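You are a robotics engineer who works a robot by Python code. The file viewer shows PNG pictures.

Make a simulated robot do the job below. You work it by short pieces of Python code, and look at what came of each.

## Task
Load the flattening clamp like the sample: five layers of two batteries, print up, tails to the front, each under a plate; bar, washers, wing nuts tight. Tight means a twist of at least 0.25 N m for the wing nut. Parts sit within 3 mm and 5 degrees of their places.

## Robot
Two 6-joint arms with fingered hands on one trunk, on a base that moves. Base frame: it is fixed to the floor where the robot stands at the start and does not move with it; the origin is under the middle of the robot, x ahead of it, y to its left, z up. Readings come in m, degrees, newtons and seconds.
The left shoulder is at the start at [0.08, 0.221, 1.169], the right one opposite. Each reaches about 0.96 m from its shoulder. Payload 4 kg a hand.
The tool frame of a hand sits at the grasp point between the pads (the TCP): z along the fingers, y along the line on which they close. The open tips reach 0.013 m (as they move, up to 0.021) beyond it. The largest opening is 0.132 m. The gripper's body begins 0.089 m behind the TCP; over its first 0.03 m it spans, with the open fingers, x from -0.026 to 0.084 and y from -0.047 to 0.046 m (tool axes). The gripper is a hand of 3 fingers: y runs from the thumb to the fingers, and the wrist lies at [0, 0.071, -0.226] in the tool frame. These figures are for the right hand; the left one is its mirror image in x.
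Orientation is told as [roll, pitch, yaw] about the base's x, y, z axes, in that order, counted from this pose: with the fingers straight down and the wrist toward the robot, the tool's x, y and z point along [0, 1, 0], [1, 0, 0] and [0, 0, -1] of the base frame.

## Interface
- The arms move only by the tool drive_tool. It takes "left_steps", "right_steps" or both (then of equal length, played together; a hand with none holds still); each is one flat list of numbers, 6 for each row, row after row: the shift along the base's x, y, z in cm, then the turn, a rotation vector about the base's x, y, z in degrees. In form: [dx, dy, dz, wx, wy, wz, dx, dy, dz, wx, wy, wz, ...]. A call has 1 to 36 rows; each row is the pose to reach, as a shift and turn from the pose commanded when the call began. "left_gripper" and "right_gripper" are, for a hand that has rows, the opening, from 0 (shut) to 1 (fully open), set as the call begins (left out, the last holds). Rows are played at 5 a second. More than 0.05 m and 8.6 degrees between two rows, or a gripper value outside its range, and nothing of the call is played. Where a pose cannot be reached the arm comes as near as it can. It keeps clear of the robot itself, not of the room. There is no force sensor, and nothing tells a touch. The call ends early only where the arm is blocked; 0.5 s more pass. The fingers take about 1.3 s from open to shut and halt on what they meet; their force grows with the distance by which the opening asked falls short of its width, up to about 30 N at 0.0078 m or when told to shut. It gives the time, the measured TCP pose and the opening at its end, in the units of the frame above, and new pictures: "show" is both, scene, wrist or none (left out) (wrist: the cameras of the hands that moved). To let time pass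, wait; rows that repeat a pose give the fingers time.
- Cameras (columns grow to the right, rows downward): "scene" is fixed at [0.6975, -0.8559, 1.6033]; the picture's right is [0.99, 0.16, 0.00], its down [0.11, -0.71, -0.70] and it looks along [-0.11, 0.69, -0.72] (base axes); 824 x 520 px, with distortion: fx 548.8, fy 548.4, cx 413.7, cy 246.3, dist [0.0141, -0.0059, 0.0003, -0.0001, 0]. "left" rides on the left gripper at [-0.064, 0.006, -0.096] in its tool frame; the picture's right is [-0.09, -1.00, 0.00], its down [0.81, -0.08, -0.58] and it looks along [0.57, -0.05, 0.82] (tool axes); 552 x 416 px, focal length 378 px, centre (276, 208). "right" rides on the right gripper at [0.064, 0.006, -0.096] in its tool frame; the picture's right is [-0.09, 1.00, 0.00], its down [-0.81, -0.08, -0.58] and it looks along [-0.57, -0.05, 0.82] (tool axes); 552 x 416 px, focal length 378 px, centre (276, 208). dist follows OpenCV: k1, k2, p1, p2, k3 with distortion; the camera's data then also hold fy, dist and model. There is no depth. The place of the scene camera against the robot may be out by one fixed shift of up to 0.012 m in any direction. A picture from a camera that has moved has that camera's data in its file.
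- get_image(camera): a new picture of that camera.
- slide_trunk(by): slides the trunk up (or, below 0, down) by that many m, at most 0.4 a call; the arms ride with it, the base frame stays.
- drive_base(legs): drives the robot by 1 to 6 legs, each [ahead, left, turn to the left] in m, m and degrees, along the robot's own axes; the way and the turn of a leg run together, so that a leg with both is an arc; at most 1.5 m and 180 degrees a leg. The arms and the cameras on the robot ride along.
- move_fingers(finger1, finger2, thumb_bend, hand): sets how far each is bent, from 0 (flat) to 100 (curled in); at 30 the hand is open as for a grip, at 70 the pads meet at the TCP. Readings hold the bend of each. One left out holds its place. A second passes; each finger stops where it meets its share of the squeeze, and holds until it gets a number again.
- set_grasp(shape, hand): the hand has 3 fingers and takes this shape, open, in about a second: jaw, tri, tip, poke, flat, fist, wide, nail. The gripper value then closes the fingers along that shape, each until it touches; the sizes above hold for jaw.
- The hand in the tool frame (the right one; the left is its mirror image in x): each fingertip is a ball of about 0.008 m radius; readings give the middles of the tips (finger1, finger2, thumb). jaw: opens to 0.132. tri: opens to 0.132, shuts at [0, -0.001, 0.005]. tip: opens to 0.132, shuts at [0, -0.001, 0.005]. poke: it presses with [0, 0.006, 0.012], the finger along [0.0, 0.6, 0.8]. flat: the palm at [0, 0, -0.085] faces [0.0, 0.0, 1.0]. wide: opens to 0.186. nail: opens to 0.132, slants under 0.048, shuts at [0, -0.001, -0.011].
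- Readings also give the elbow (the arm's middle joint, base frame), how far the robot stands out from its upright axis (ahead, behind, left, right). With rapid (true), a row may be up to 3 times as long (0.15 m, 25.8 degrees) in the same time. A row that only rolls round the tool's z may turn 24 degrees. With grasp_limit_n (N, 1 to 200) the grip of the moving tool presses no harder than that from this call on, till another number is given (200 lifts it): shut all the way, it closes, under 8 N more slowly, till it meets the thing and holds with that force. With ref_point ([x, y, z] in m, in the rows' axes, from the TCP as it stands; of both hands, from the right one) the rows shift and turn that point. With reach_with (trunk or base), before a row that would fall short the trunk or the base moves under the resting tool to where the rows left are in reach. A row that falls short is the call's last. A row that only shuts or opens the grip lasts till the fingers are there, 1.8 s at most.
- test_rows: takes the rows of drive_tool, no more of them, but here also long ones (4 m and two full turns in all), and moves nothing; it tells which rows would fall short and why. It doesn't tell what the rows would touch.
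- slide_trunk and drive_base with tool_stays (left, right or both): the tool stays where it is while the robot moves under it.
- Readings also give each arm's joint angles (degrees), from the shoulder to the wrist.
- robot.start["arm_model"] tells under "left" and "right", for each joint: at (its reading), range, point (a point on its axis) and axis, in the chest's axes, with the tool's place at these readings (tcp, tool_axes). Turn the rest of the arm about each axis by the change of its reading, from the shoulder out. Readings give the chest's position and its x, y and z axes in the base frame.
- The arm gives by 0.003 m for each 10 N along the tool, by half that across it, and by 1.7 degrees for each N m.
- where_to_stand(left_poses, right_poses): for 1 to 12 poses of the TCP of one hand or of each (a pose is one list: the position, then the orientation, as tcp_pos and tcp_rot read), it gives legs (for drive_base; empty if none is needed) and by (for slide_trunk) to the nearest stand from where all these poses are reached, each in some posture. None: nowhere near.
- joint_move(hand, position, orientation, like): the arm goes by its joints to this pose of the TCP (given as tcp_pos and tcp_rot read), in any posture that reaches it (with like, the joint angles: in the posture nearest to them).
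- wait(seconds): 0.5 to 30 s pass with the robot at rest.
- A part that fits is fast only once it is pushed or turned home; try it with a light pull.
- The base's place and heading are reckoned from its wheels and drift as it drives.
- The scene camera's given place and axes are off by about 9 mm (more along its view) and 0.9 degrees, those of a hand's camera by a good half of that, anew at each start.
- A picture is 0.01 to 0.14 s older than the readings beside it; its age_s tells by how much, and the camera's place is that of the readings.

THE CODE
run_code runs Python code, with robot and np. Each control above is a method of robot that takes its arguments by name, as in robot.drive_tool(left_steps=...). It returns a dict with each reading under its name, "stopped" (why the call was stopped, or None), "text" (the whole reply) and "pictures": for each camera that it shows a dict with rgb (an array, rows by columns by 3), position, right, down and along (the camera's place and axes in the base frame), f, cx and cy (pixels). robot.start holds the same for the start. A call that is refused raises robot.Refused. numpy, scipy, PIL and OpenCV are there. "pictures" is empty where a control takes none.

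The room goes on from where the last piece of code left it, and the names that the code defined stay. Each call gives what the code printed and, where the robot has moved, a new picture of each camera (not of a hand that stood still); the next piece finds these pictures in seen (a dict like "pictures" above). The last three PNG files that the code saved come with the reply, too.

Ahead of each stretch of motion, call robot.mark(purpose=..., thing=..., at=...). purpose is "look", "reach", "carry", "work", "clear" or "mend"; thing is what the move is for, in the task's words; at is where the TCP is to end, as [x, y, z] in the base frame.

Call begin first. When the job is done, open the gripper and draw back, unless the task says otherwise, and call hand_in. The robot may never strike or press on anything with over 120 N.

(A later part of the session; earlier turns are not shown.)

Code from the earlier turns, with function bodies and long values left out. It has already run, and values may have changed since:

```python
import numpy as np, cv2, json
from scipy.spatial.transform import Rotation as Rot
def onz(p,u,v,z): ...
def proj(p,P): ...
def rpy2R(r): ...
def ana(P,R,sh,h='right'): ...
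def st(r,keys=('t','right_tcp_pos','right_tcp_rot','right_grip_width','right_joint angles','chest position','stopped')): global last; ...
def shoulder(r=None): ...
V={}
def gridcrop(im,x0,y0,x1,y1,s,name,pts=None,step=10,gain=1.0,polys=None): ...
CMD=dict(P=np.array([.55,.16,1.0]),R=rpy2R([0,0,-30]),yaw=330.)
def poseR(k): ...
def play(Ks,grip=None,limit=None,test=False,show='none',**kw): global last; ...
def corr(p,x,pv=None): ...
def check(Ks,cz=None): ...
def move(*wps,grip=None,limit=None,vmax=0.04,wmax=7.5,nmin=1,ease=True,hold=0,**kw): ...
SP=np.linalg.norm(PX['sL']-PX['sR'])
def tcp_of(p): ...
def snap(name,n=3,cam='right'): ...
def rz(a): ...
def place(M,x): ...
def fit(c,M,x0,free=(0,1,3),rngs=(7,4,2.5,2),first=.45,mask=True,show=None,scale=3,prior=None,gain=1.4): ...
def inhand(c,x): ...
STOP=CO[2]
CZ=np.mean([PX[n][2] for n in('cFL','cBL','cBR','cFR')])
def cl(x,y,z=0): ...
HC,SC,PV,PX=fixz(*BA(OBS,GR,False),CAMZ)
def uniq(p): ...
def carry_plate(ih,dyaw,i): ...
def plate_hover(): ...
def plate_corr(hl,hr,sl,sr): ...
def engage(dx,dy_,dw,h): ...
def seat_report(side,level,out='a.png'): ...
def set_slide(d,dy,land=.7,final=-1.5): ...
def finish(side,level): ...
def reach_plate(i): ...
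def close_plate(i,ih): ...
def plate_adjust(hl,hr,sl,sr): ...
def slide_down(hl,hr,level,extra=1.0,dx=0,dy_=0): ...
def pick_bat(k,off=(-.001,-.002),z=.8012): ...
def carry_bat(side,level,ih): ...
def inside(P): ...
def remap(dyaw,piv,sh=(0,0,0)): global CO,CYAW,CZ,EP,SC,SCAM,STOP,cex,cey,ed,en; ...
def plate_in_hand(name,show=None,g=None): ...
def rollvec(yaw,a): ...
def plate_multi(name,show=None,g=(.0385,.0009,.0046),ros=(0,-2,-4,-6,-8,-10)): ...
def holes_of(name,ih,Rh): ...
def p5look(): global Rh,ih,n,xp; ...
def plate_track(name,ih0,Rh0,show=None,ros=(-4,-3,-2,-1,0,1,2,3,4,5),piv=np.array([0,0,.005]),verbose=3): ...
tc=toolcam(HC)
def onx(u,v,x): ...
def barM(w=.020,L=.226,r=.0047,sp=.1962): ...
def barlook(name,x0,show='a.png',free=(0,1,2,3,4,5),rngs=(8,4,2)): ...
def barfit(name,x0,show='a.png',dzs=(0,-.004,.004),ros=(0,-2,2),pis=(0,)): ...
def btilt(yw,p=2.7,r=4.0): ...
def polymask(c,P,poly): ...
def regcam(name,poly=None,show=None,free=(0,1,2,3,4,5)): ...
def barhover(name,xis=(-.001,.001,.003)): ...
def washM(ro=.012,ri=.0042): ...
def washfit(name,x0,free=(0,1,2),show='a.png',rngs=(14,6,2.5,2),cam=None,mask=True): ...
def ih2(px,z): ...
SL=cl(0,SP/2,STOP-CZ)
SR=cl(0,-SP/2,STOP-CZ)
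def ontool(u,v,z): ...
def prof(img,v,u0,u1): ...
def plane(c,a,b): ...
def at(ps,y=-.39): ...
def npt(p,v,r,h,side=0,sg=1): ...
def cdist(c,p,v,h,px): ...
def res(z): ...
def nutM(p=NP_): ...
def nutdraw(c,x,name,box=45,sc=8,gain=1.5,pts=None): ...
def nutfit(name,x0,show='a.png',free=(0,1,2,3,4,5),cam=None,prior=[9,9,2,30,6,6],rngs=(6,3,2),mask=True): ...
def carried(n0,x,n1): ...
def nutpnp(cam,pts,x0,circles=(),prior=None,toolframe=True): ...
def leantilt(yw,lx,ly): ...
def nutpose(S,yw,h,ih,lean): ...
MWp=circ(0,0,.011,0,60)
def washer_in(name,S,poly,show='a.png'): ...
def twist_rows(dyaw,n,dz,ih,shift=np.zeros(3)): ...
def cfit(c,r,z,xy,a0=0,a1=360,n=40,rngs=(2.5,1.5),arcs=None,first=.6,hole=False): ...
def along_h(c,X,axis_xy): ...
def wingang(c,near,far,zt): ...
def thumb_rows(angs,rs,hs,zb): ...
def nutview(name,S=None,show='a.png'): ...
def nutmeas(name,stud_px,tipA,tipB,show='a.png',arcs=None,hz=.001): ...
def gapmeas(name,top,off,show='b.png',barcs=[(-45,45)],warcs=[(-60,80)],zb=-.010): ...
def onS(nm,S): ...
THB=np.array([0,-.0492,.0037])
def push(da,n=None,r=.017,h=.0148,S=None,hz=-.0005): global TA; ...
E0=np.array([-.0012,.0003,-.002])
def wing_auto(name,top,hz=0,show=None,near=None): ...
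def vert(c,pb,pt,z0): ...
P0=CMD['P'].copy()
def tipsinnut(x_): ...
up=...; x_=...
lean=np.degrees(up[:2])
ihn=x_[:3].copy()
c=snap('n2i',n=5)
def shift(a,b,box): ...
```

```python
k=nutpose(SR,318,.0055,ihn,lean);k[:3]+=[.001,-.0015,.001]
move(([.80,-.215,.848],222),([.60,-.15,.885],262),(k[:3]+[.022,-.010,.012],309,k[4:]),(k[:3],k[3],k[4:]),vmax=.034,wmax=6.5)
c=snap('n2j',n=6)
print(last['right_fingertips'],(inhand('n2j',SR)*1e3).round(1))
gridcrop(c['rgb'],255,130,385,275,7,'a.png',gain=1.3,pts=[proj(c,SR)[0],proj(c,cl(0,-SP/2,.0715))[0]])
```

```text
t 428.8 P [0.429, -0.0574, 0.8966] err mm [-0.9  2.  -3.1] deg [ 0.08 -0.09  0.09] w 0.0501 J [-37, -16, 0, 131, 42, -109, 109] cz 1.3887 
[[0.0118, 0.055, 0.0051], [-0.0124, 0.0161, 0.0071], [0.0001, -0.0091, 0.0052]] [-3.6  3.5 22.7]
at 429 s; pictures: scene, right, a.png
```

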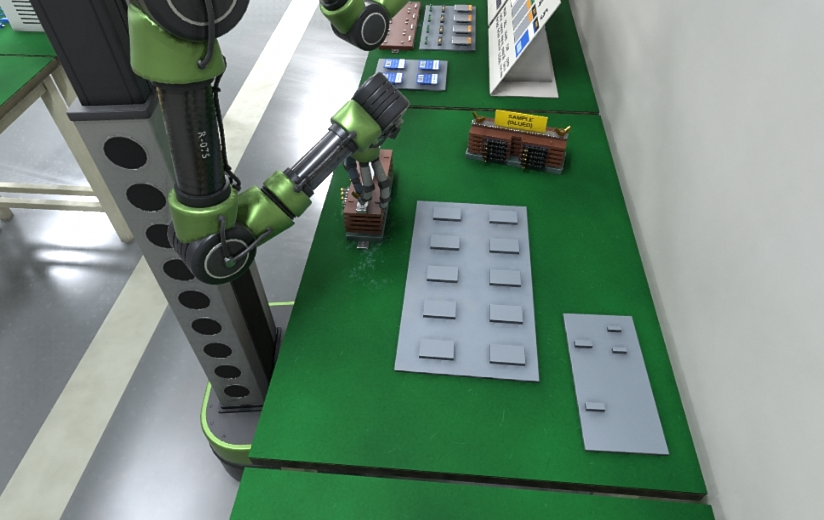

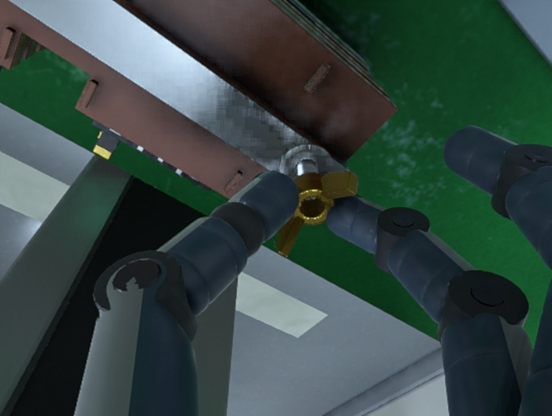

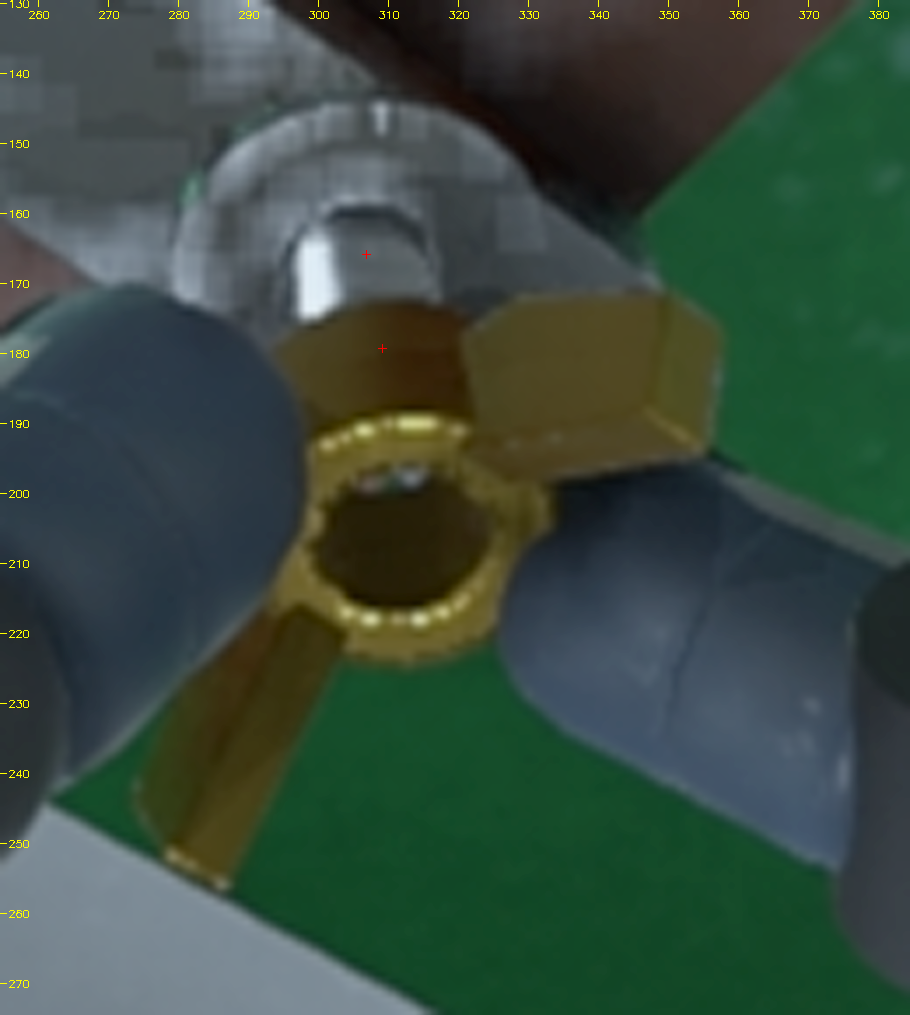

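```python
R_=rpy2R([0,0,CMD['yaw']]);T=CMD['P']+R_@np.array([.0007,0,0]);tl=np.array(CMD['tilt'])
play(np.array([np.r_[T-[0,0,z],CMD['yaw'],tl] for z in (.002,.0038)]))
c=snap('n2k',n=6)
print(last['right_fingertips'],(inhand('n2k',SR)*1e3).round(1))
gridcrop(c['rgb'],265,135,365,235,9,'a.png',gain=1.3,pts=[proj(c,SR)[0],proj(c,cl(0,-SP/2,.0715))[0]])
def washer_tool(name,S,poly,z=.0715):
    c=corr(V[name],HC);x0=np.r_[S[:2],CZ+z,0,0,0];M=MWp[~polymask(c,place(MWp,x0)[0],poly)]
    x,q=fit(c,M,x0,free=(0,1),rngs=(4,2.5),mask=False);x2,q2=fit(c,M,x,free=(0,1,2),rngs=(2,1.5),mask=False)
    print(name,'washer',(inhand(name,x)*1e3).round(2),q,'free z',(inhand(name,x2)*1e3).round(2),q2)
for nm in('n2j','n2k'): washer_tool(nm,SR,[(250,173),(325,169),(400,169),(400,300),(200,300)])
```

```text
t 429.9 P [0.4281, -0.0578, 0.8933] err mm [-2.3  1.1 -2.6] deg [ 0.02 -0.16  0.19] w 0.0501 J [-37, -16, 0, 130, 42, -108, 109] cz 1.3887 
[[0.0118, 0.055, 0.0051], [-0.0124, 0.0161, 0.0071], [0.0001, -0.0091, 0.0052]] [-4.1  2.9 16.8]
n2j washer [-4.24  3.05 32.79] (28, 33, 0.11) free z [-4.7   3.05 33.8 ] (30, 33, 0.14)
n2k washer [-3.91  2.41 26.78] (23, 26, 0.07) free z [-3.91  2.41 26.76] (26, 26, 0.08)
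at 430 s; pictures: scene, right, a.png
```

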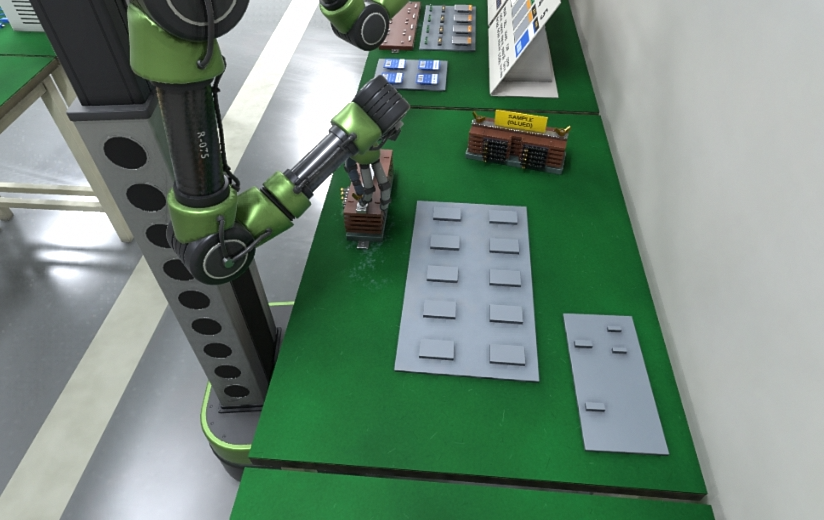

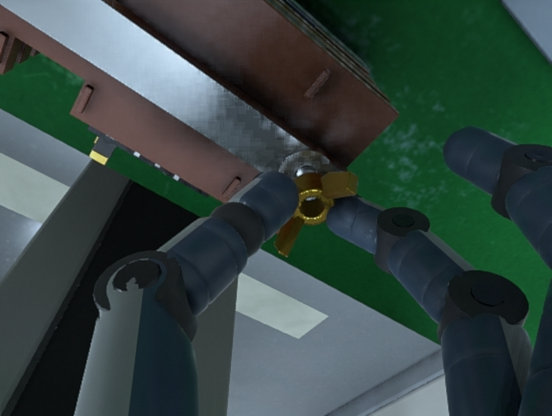

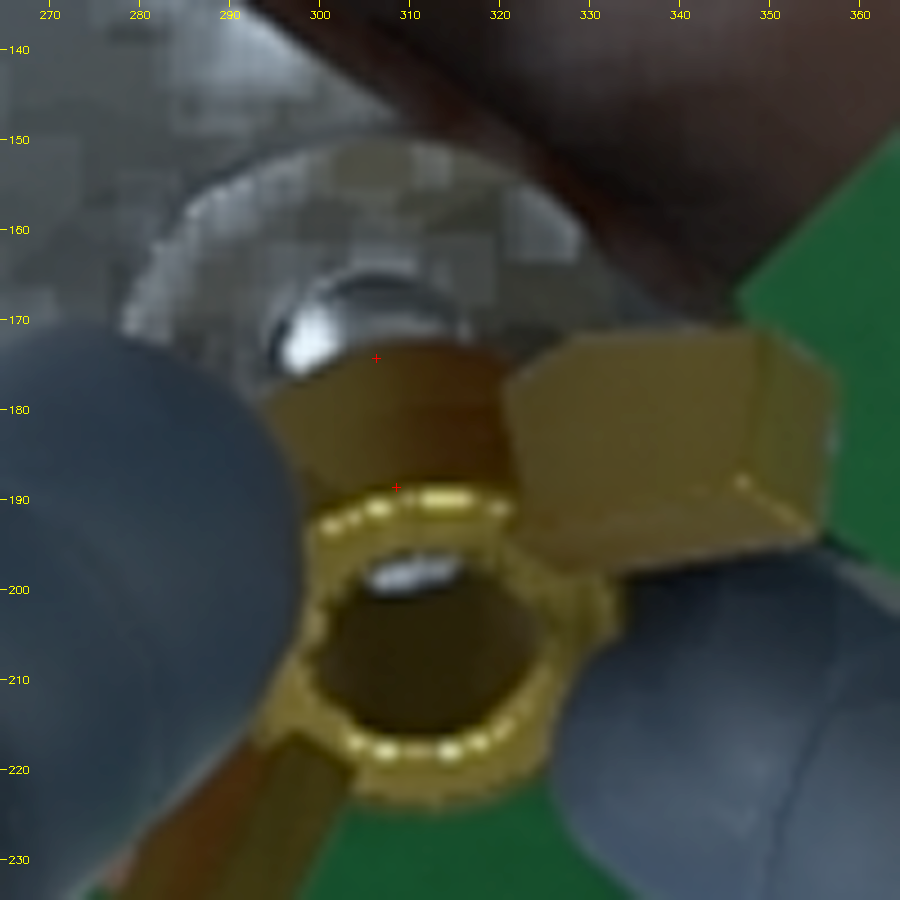

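```python
T=CMD['P']+R_@np.array([.0004,-.0003,0])
play(np.array([np.r_[T-[0,0,z],CMD['yaw'],tl] for z in (.001,.0025,.004,.0055)]))
c=snap('n2l',n=6)
print(last['right_fingertips'],(inhand('n2l',SR)*1e3).round(1))
gridcrop(c['rgb'],255,135,385,275,7,'a.png',gain=1.3)
```

```text
t 431.0 P [0.428, -0.0577, 0.89] err mm [-2.4  0.7 -0.4] deg [ 0.02 -0.16  0.19] w 0.0497 J [-38, -17, 0, 130, 42, -108, 108] cz 1.3887 
[[0.0118, 0.055, 0.0051], [-0.0124, 0.0161, 0.0071], [0.0001, -0.0091, 0.0052]] [-4.6  5.2 14.1]
at 431 s; pictures: scene, right, a.png
```

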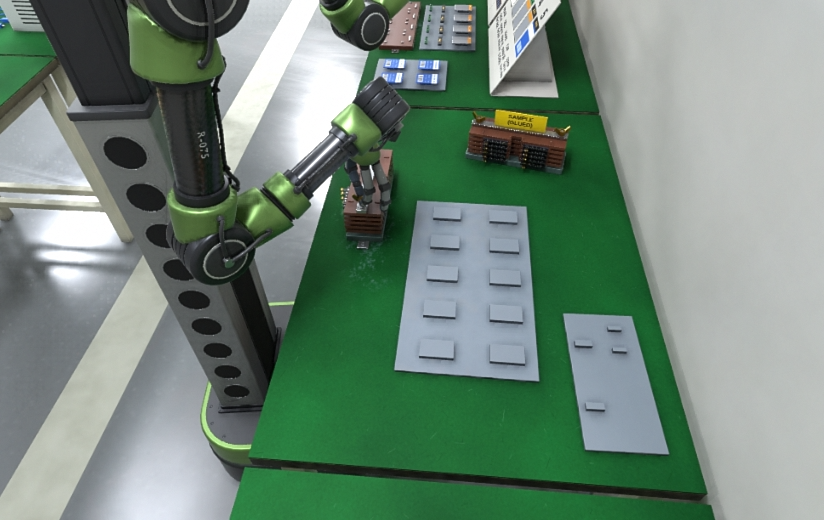

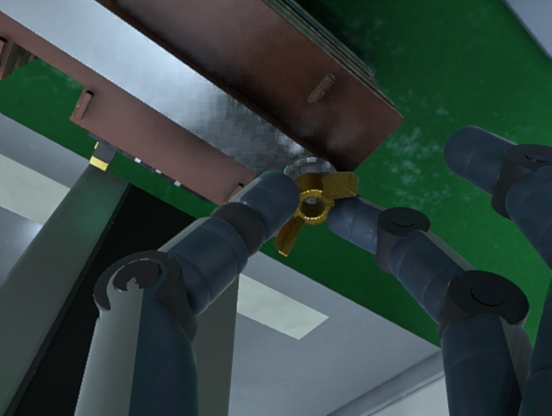

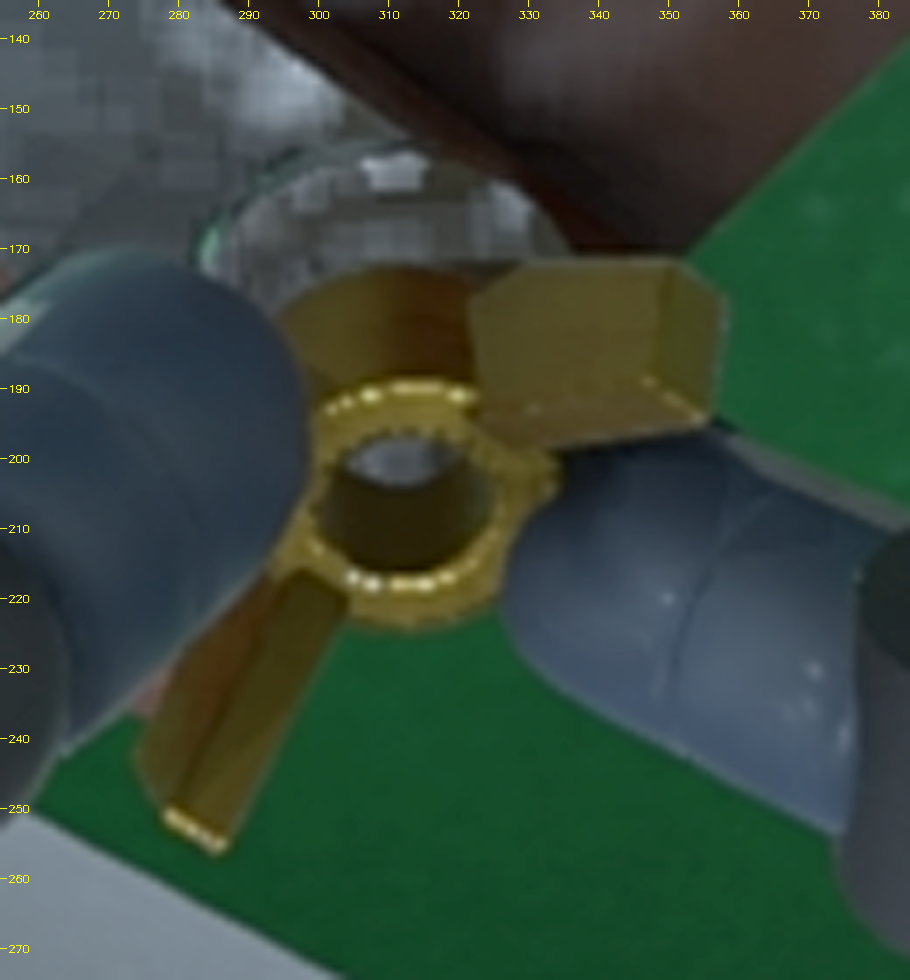

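```python
robot.mark(purpose='work',thing='wing nut 2',at=[float(v) for v in CMD['P']-[0,0,.005]])
T=CMD['P']+R_@np.array([0,.0004,0])
play(np.array([np.r_[T-[0,0,z],CMD['yaw'],tl] for z in (.0015,.003,.0042)]))
c=snap('n2m',n=6)
print(last['right_fingertips'],(inhand('n2m',SR)*1e3).round(1))
gridcrop(c['rgb'],255,135,385,275,7,'a.png',gain=1.3)
```

```text
t 431.9 P [0.4298, -0.0562, 0.8846] err mm [-0.9  2.5 -1.6] deg [ 0.02 -0.16  0.19] w 0.0497 J [-37, -17, 0, 129, 42, -107, 108] cz 1.3888 
[[0.0118, 0.055, 0.0051], [-0.0116, 0.0173, 0.0086], [0.0001, -0.0091, 0.0052]] [-5.4  4.9  9.7]
at 432 s; pictures: scene, right, a.png
```

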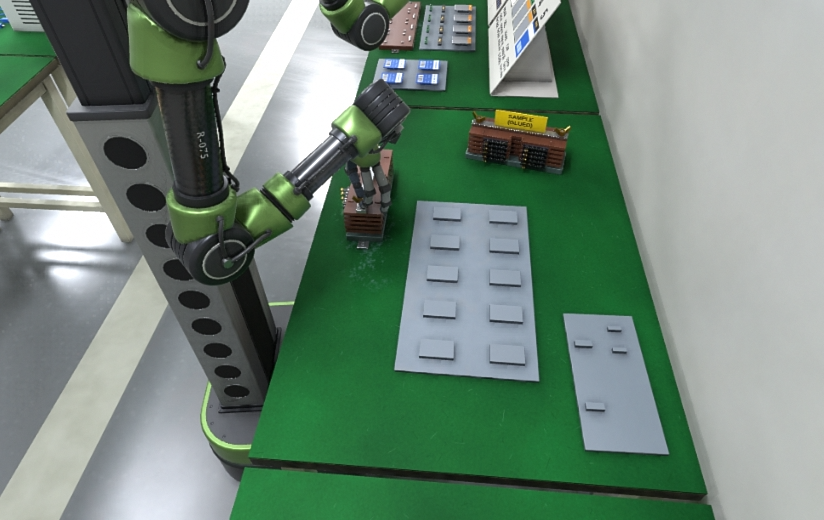

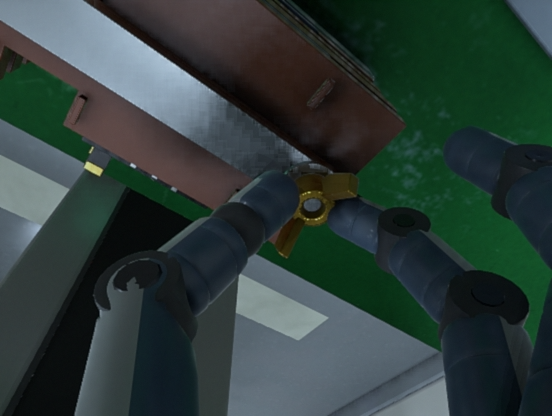

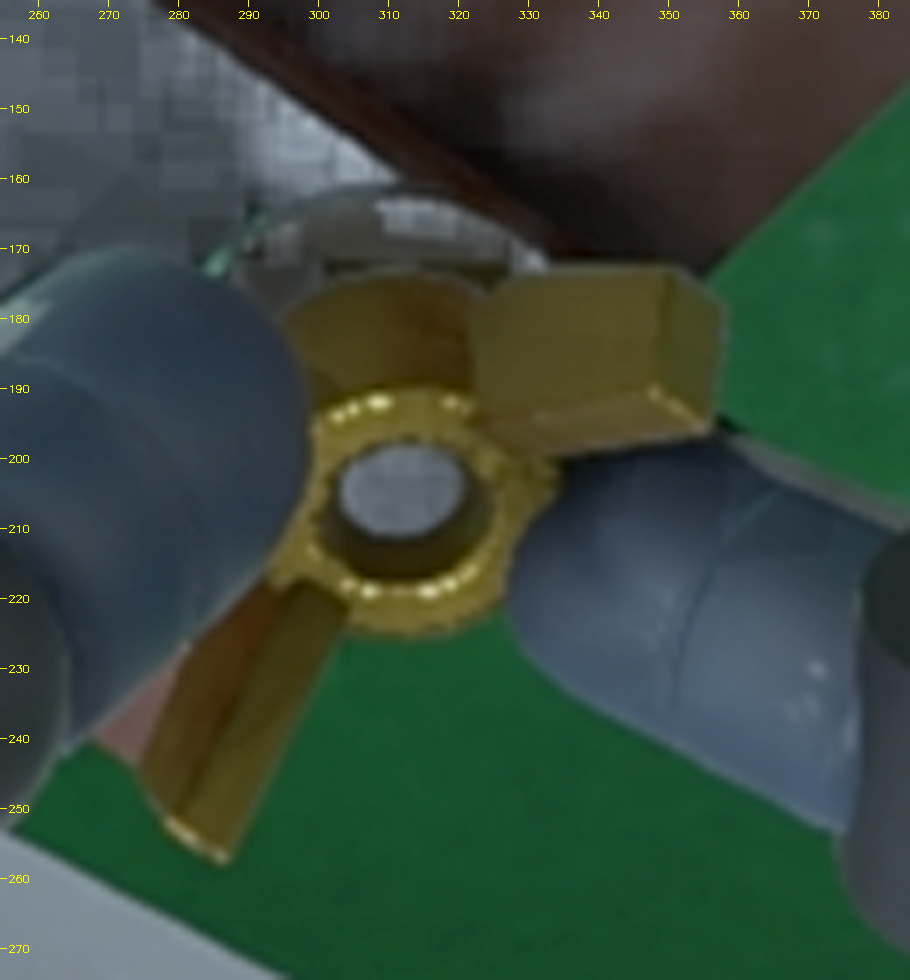

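```python
sh=shoulder()
for yw in (255,265,275,285,295,305,315):
    Rm=rpy2R([0,0,yw]);A_=[ana(SR+np.array([.018*np.cos(a),.018*np.sin(a),.005])-Rm@THB,Rm,sh) for a in np.linspace(0,6.3,13)];A_=np.array(A_)
    print(yw,'az',A_[:,0].min().round(),A_[:,0].max().round(),'J4',A_[:,1].max().round(),'J6',A_[:,3].max().round(),'J7',A_[:,4].max().round())
Ks=twist_rows(-28,4,.0004,np.array([-.0053,.0035,.012]));print(check(Ks))
```

```text
255 az 49.0 64.0 J4 143.0 J6 68.0 J7 168.0
265 az 42.0 56.0 J4 142.0 J6 75.0 J7 150.0
275 az 37.0 50.0 J4 141.0 J6 83.0 J7 135.0
285 az 34.0 45.0 J4 139.0 J6 92.0 J7 124.0
295 az 33.0 43.0 J4 138.0 J6 100.0 J7 116.0
305 az 32.0 42.0 J4 135.0 J6 107.0 J7 108.0
315 az 33.0 42.0 J4 133.0 J6 114.0 J7 102.0
True
at 432 s; pictures: none, as the robot has not moved
```

```python
play(twist_rows(-35,5,.0005,np.array([-.0053,.0035,.012])))
c=snap('n2n',n=4);gridcrop(c['rgb'],255,135,385,275,7,'b.png',gain=1.3)
print(last['right_fingertips'])
```

```text
t 433.6 P [0.433, -0.0599, 0.884] err mm [-1.4  0.7 -1.7] deg [-0.03  0.07  0.18] w 0.0495 J [-38, -23, 0, 134, 31, -86, 134] cz 1.3888 
[[0.0118, 0.055, 0.0051], [-0.0116, 0.0173, 0.0086], [0.0011, -0.009, 0.0045]]
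at 434 s; pictures: scene, right, b.png
```

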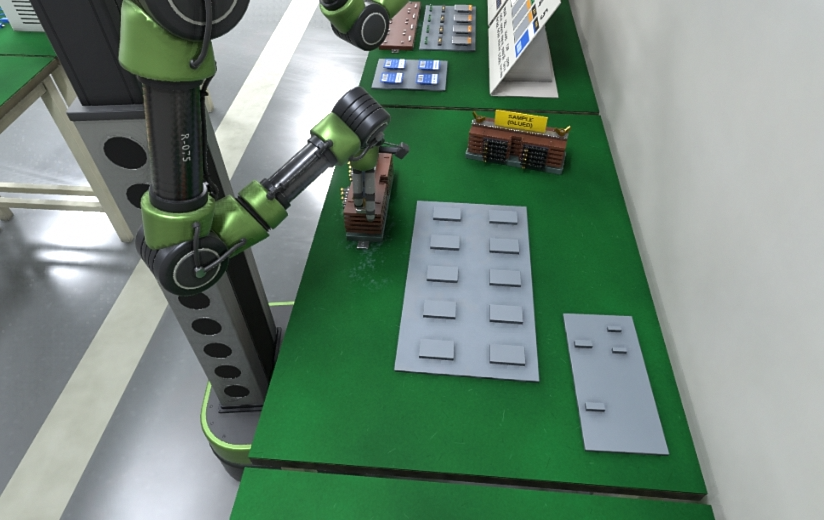

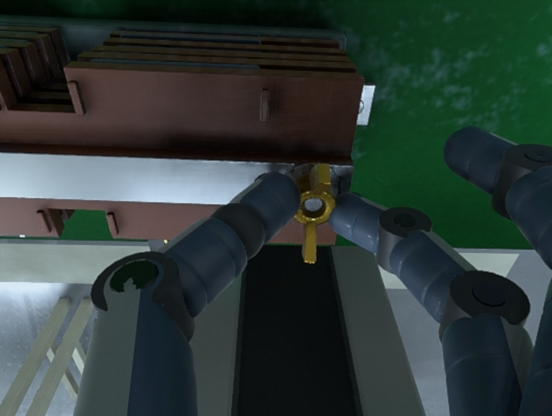

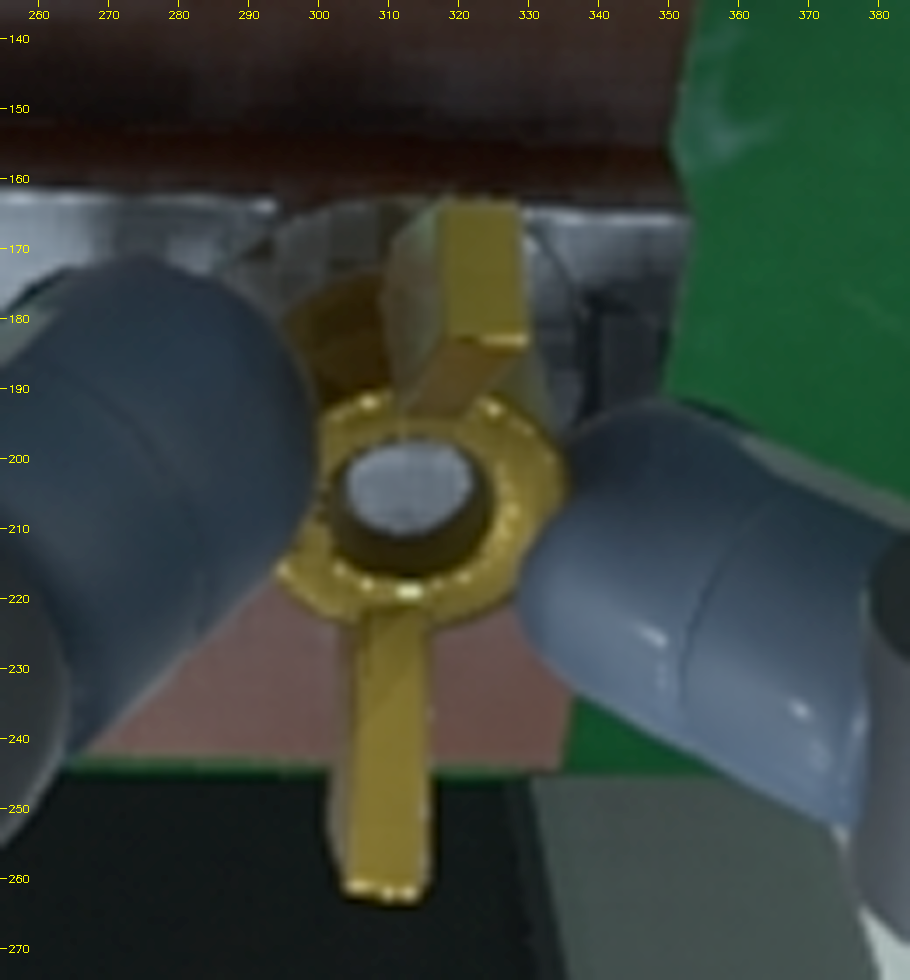

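```python
R_=rpy2R([0,0,CMD['yaw']]);P0=CMD['P'].copy();y0=CMD['yaw']
rows=[np.r_[P0+[0,0,.001],y0,CMD['tilt']],np.r_[P0+[0,0,.008]+R_@[0,.004,0],y0,np.array(CMD['tilt'])*.6],np.r_[P0+[0,0,.012]+R_@[-.001,.017,0],y0,0,0],np.r_[P0+[0,0,.012]+R_@[-.003,.028,0],y0,0,0]]
play(np.array(rows),grip=.6,limit=30)
c=nutview('n2o',SR)
```

```text
t 435.8 P [0.4385, -0.0885, 0.8956] err mm [ 0.7  0.1 -2.1] deg [-0.1  -0.02  0.3 ] w 0.0794 J [-33, -28, 0, 138, 32, -86, 128] cz 1.3887 
[-0.0002, -0.0476, 0.0043] [ -3.5 -25.4  22.3]
at 436 s; pictures: scene, right, a.png
```

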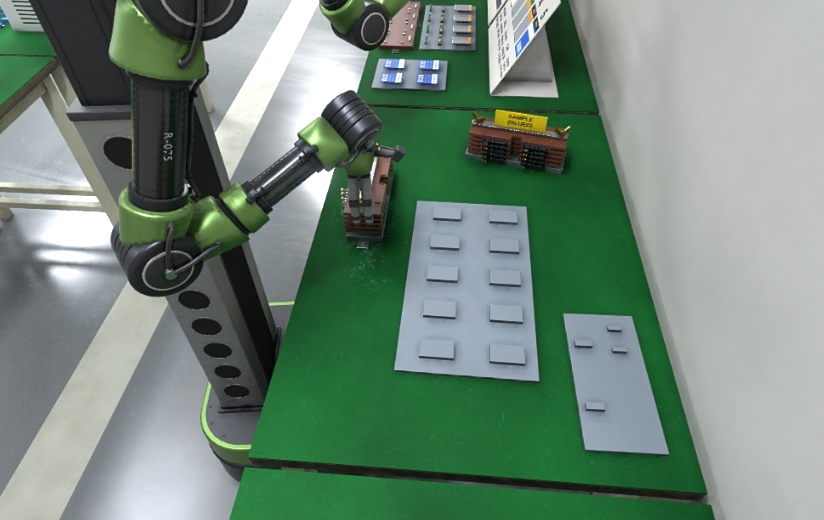

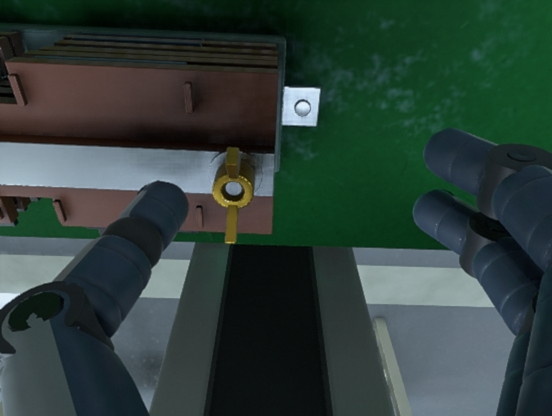

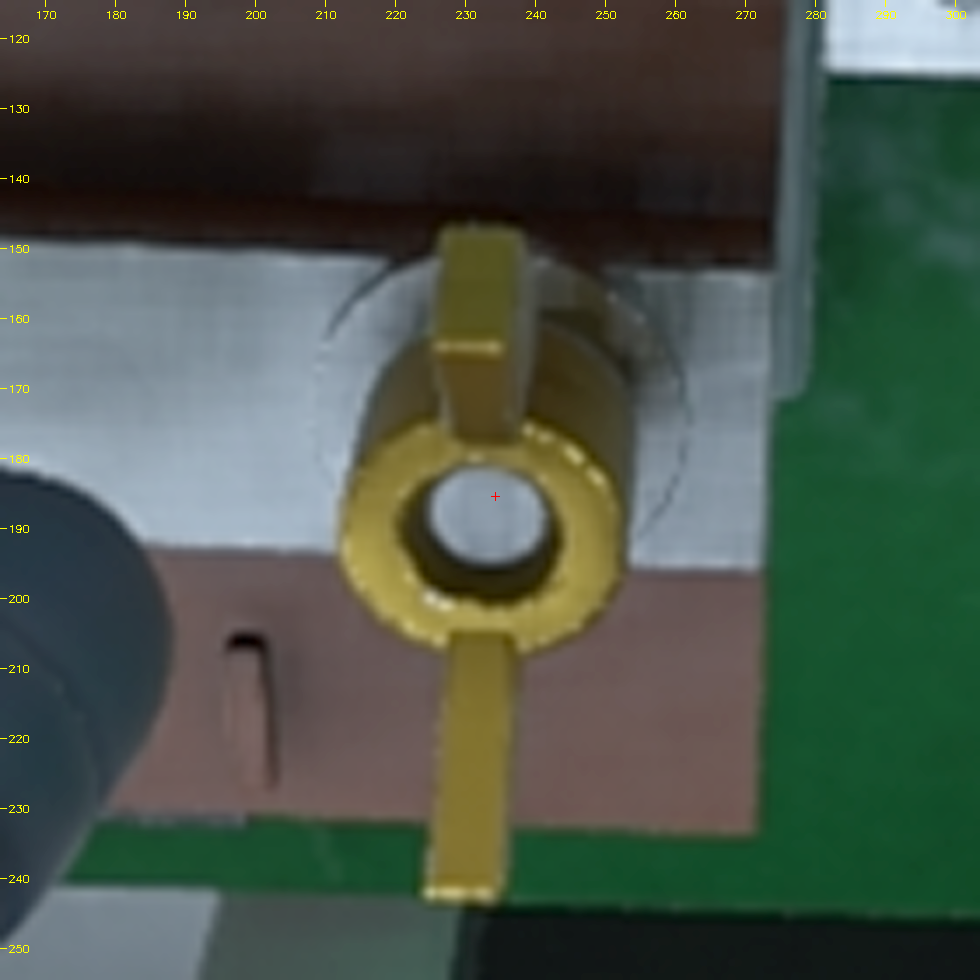

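```python
top,wa_,ax=nutmeas('n2o',(233.3,188.3),(230.3,164),(229.3,242),hz=.0023,show=None)
ch=corr(V['w2h'],HC);th,q,_=cfit(ch,.0032,STOP,onz(ch,292,179.5,STOP)[:2]);wh,q2,_=cfit(ch,.011,STOP-.0118,th[:2],rngs=(4,2.5,1.5));offR=th-wh;print(q,q2,offR*1e3)
gapmeas('n2o',top,offR,'a.png',zb=-.0083,barcs=[(-75,-25),(25,55)],warcs=[(-100,-25),(25,100)])
AX=ax.copy()*.5+.5*(SR-E0);print(AX)
B=CMD['P']+CMD['R']@THB-AX;a_now=np.degrees(np.arctan2(B[1],B[0]));print('thumb',a_now,np.hypot(*B[:2]),B[2])
angs=[a_now-10,a_now-30]+list(np.arange(a_now-52,-10,-22.));print(np.round(angs))
Ks=thumb_rows(angs+list(np.arange(angs[-1]-25,-330,-25.)),[.018]*40,[.0165]*40,-.0085);t=play(Ks,test=True)
```

```text
wing 3.5 span 34.2 | hub-stud 1.87 (lat -0.18) bore-stud 2.40 (42, 42, 0.32) (27, 32, 0.3) (39, 42, 0.29) | thumb ang 91.1 r 22.0 z 18.0
axis in command frame [ 0.4272 -0.0642  0.8754]
(33, 42, 0.57) (35, 42, 0.23) [-0.8737 -0.2844 11.8   ]
hub bottom -8.97 (lat 0.21) washer -9.73 (lat 0.44) gap 0.76 (18, 23, 0.24) (34, 40, 0.27)
[ 0.4279 -0.0646  0.8768]
thumb 92.9332202094866 0.02404297888081687 0.017154843832805744
[83. 63. 41. 19. -3.]
every row is in reach
right fingertips at the last pose, as now bent (base frame): [[0.476, -0.146, 0.882], [0.452, -0.15, 0.882], [0.442, -0.055, 0.883]]
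at 436 s; pictures: scene, a.png
```

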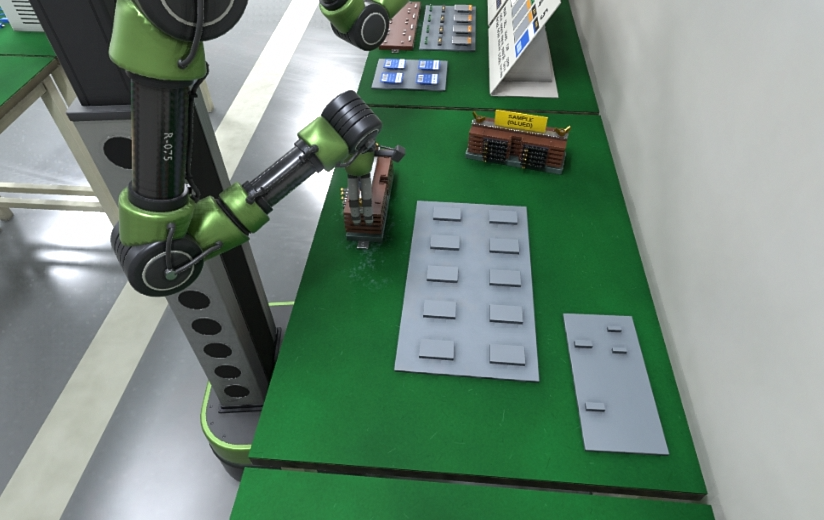

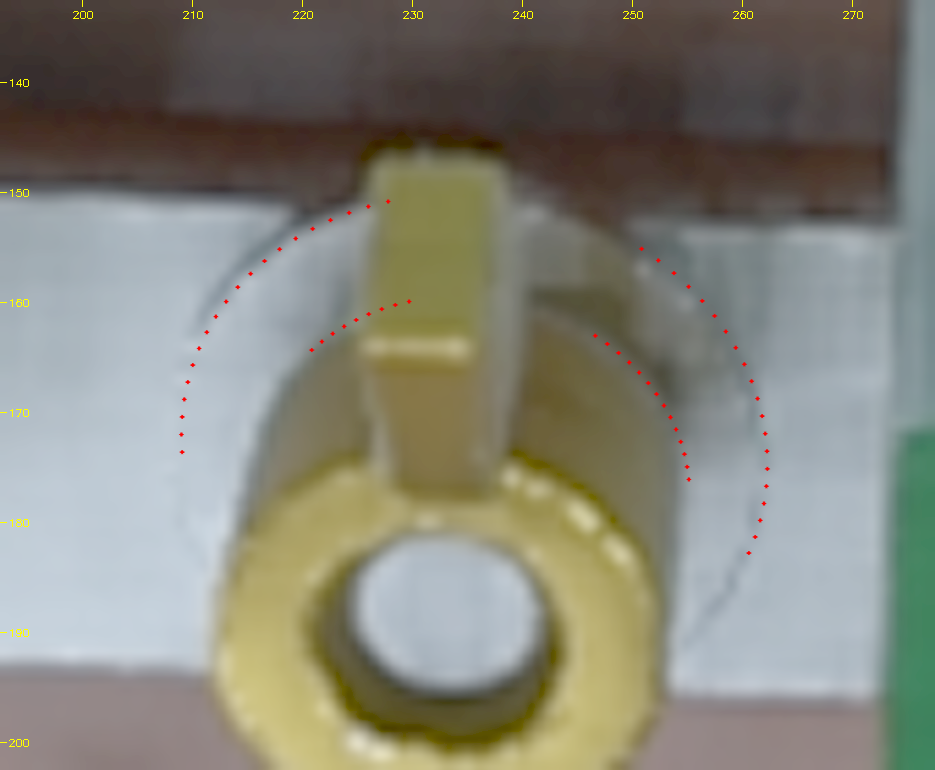

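```python
rs=[.022,.019,.0175,.017,.017];hs=[.021,.0175,.0165,.0165,.0165]
play(thumb_rows(angs,rs,hs,-.0085));TA=angs[-1]
nm=uniq('t');snap(nm,n=3);print('wing',wing_auto(nm,SR,hz=.002,show='a.png')-180,last['right_fingertips'][2])
```

```text
t 437.4 P [0.4561, -0.1123, 0.8876] err mm [ 0.1  1.2 -0.9] deg [0.1  0.02 0.2 ] w 0.0818 J [-24, -29, 0, 137, 36, -89, 120] cz 1.3887 
wing -27.0 [0.0004, -0.0509, 0.0042]
at 438 s; pictures: scene, right, a.png
```

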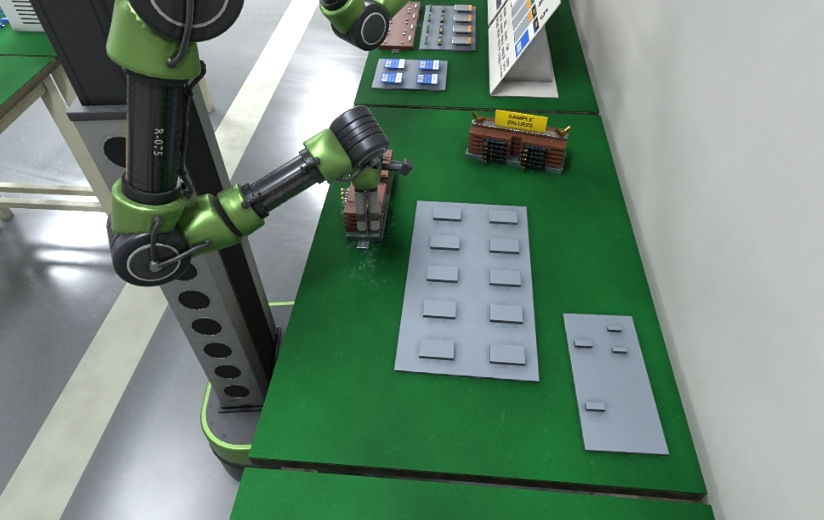

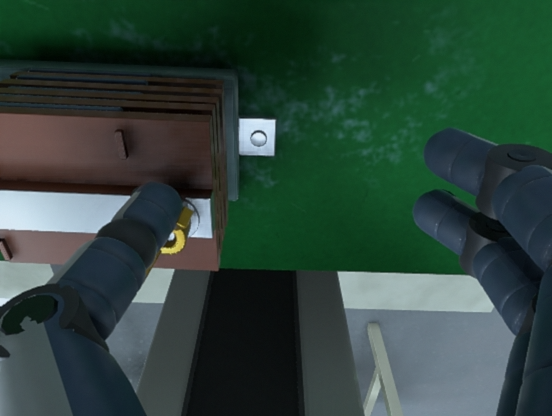

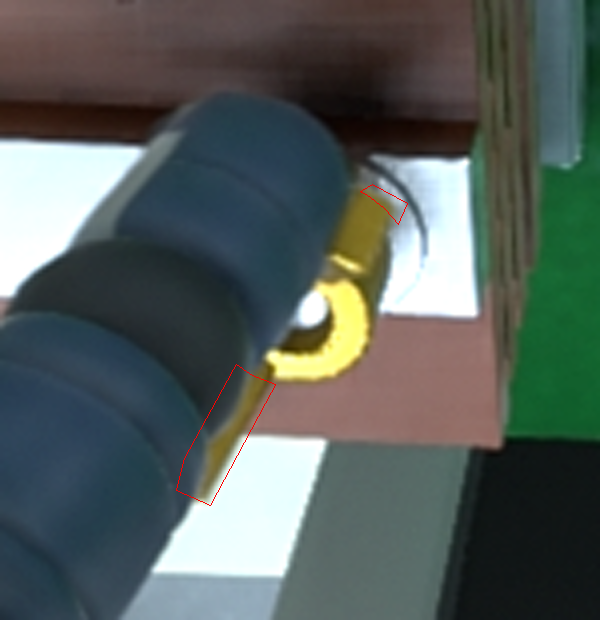

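```python
def spin(to,S,hz,h=.0157,r=.017,step=27):
    global TA
    n=max(1,int(round(abs(to-TA)/step)));angs=list(np.linspace(TA,to,n+1)[1:]);TA=to
    play(thumb_rows(angs,[r]*n,[h]*n,hz-.0106));nm=uniq('t');c=snap(nm,n=6)
    return loadrep(nm,S,hz)
def loadrep(nm,S,hz,show='a.png'):
    c=corr(V[nm],HC);rd=V[nm]['rd'];cm=V[nm]['cmd']
    # find the stud's top as the grey blob inside the gold ring
    best=None
    for dx in(-.002,0,.002):
        for dy in(-.002,0,.002):
            hub,q,_=cfit(c,.0079,STOP+hz,S[:2]+[dx,dy],rngs=(5,2.5,1.5))
            if best is None or q[0]>best[1][0]: best=(hub,q)
    hub=best[0];top,q1,M1=cfit(c,.0032,STOP,hub[:2],rngs=(2.5,1.5),first=.9)
    w=wing_auto(nm,np.r_[hub[:2],STOP],hz=hz)
    P,R=tcp_of(V[nm]);tb=np.array(rd['right_fingertips'][2]);Bw=P+R@tb-hub;ta=np.degrees(np.arctan2(Bw[1],Bw[0]));rr=np.hypot(*Bw[:2])*1e3
    d=(ta-w)%180;Bc=cm['P']+cm['R']@THB-AX;tcm=np.degrees(np.arctan2(Bc[1],Bc[0]))
    pd=np.array([np.cos(np.radians(ta-d-90)),np.sin(np.radians(ta-d-90)),0]);e=(np.array(rd['right_tcp_pos'])+P)/2-cm['P']
    print(nm,'hub-stud %.2f'%((along_h(c,hub,top[:2])[0]-STOP)*1e3),best[1],q1,'wing %.1f thumb %.1f (cmd %.1f) r %.1f | ball to wing plane %.2f, lever %.1f | arm back %.1f'%(w,ta,tcm,rr,rr*np.sin(np.radians(d)),rr*np.cos(np.radians(d)),-e@pd*1e3),tb)
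    if show:
        u,v=proj(c,hub)[0].astype(int);gridcrop(c['rgb'],max(u-70,0),v-55,u+70,v+50,7,show,gain=1.6)
    return w
for nm,hz in(('n1k',.0014),('n1l',.0003),('t106',-.001),('n1n',-.0024)): loadrep(nm,SL,hz,None)
spin(-229,SR,.0012)
```

```text
n1k hub-stud 1.44 (39, 42, 0.15) (42, 42, 0.28) wing 111.0 thumb 134.5 (cmd 98.3) r 22.6 | ball to wing plane 9.00, lever 20.7 | arm back 2.4 [-0.0009 -0.0503  0.0046]
n1l hub-stud 0.25 (36, 42, 0.38) (42, 42, 0.25) wing 101.0 thumb 132.5 (cmd 97.8) r 18.4 | ball to wing plane 9.63, lever 15.7 | arm back 2.6 [ 0.0001 -0.0521  0.0041]
t106 hub-stud -1.03 (38, 42, 0.4) (42, 42, 0.55) wing 123.5 thumb 151.7 (cmd 98.9) r 20.3 | ball to wing plane 9.55, lever 17.9 | arm back 2.5 [-0.0001 -0.0509  0.0042]
n1n hub-stud -2.43 (37, 42, 0.18) (34, 42, 0.63) wing 111.5 thumb 137.4 (cmd 98.0) r 19.0 | ball to wing plane 8.27, lever 17.1 | arm back 2.7 [-0.0003 -0.0509  0.0047]
t 440.5 P [0.4272, -0.1006, 0.8849] err mm [-0.6 -0.9 -1.9] deg [-0.1  -0.02  0.4 ] w 0.0809 J [-33, -31, 0, 138, 33, -84, 126] cz 1.3878 
t118 hub-stud 1.48 (36, 42, 0.22) (42, 42, 0.31) wing 104.5 thumb 131.2 (cmd 131.0) r 19.5 | ball to wing plane 8.76, lever 17.4 | arm back 1.8 [-0.0001 -0.0524  0.0038]
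at 440 s; pictures: scene, right, a.png
```

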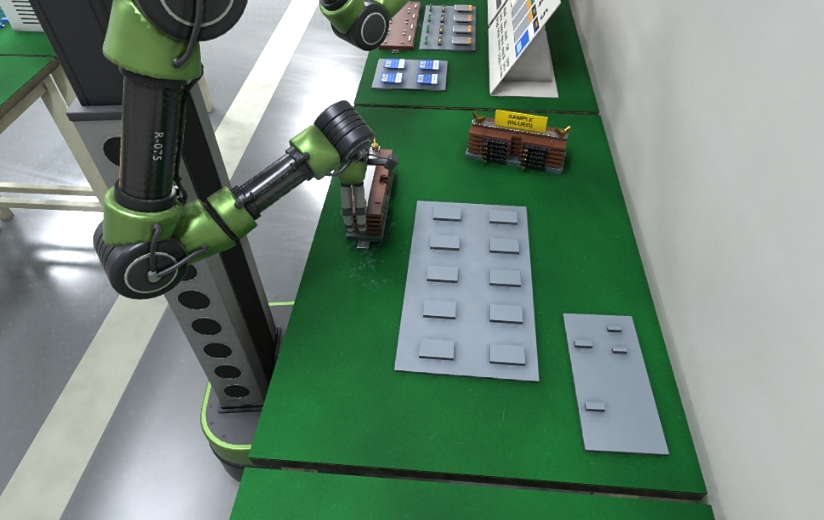

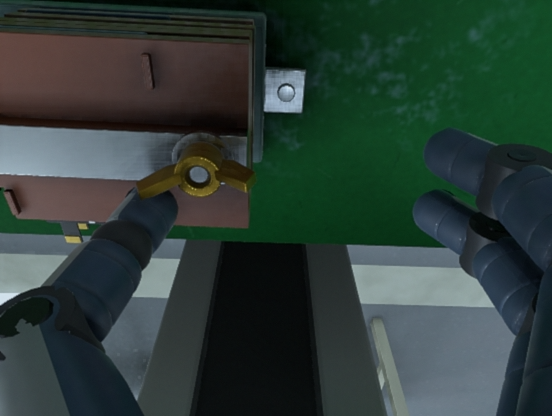

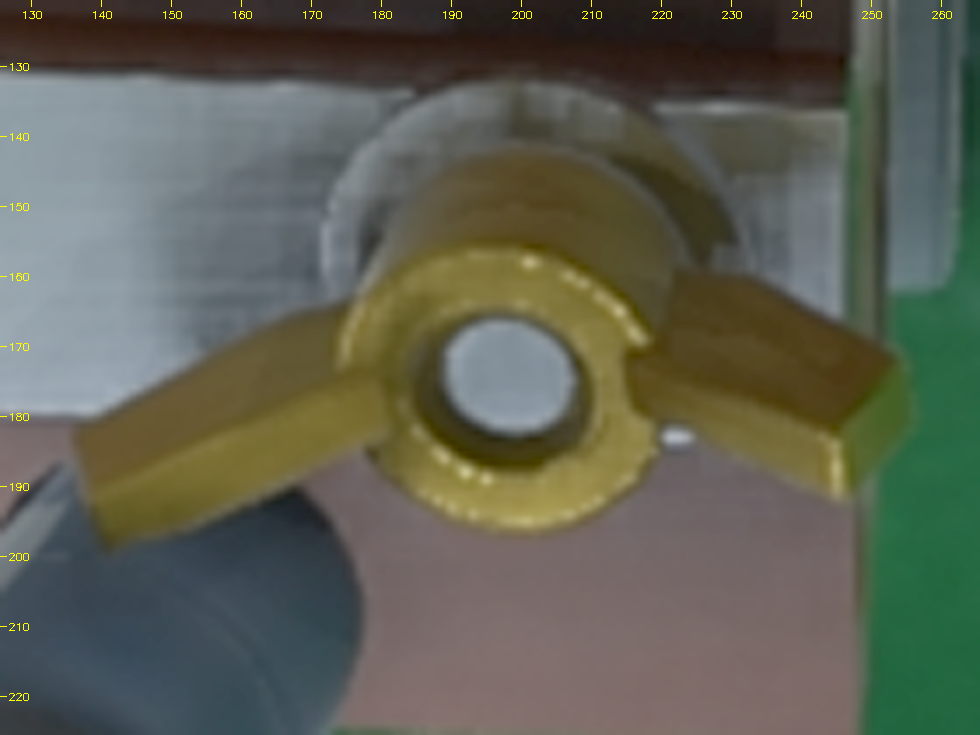

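```python
spin(-589,SR,.0005)
s=snap('s_t119',n=12,cam='scene')
```

```text
t 443.8 P [0.4263, -0.0993, 0.8836] err mm [-1.5  0.4 -2.5] deg [-0.1  -0.02  0.4 ] w 0.0811 J [-33, -31, 0, 138, 33, -83, 126] cz 1.3878 
t119 hub-stud 0.42 (35, 42, 0.43) (42, 42, 0.27) wing 106.0 thumb 132.5 (cmd 131.0) r 20.7 | ball to wing plane 9.23, lever 18.5 | arm back 1.9 [-0.0001 -0.0524  0.0038]
at 444 s; pictures: scene, a.png
```

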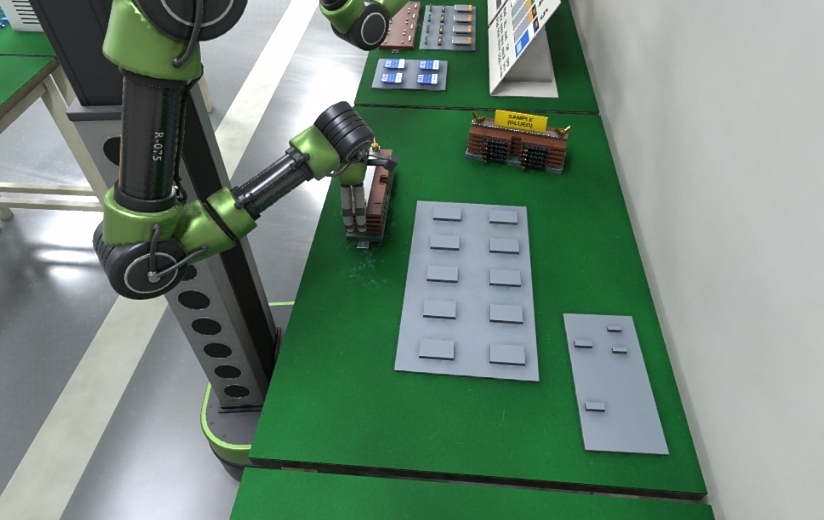

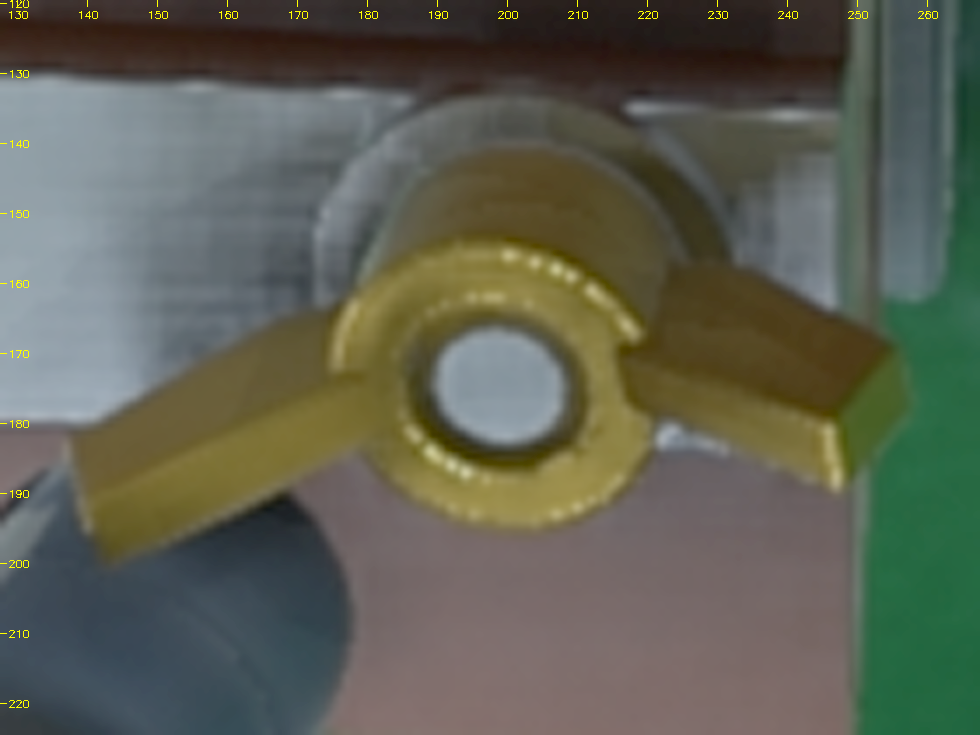

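```python
def spin(to,S,hz,h=.0157,r=.0165,step=27,rep=True):
    global TA
    n=max(2,int(round(abs(to-TA)/step)));angs=list(np.linspace(TA,to,n+1)[1:]);TA=to
    play(thumb_rows(angs,[r]*n,[h]*n,hz-.0106));nm=uniq('t');c=snap(nm,n=6)
    P,R=tcp_of(V[nm]);e=(np.array(last['right_tcp_pos'])+P)/2-CMD['P']-E0*[1,1,0];tb=np.array(last['right_fingertips'][2]);e2=CMD['R']@(tb-THB)
    a=np.radians(to-28-90);pd=np.array([np.cos(a),np.sin(a),0]);back=-e@pd*1e3
    print('  ',nm,'thumb cmd',to,'arm back %.1f thumb back %.1f'%(back,-e2@pd*1e3))
    if rep and 95<to%360<185: loadrep(nm,S,hz)
    return back
for to,hz in((-769,0),(-949,-.0007)):
    if spin(to,SR,hz)>4.2: break
```

```text
t 445.9 P [0.4507, -0.1227, 0.8848] err mm [ 0.9  2.3 -0.8] deg [ 0.16 -0.27 -0.1 ] w 0.0769 J [-22, -31, 0, 138, 36, -89, 118] cz 1.3877 
   t120 thumb cmd -769 arm back 2.0 thumb back 0.5
t 448.5 P [0.425, -0.0999, 0.8805] err mm [-3.2  0.2 -4.4] deg [-0.1  -0.02  0.5 ] w 0.0817 J [-33, -32, 0, 138, 33, -83, 126] cz 1.3874 
   t121 thumb cmd -949 arm back 2.2 thumb back 0.1
t121 hub-stud -0.93 (33, 42, 0.58) (42, 42, 0.4) wing 112.5 thumb 136.4 (cmd 131.0) r 19.8 | ball to wing plane 8.01, lever 18.1 | arm back 3.2 [-0.0001 -0.0517  0.0041]
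at 448 s; pictures: scene, a.png
```

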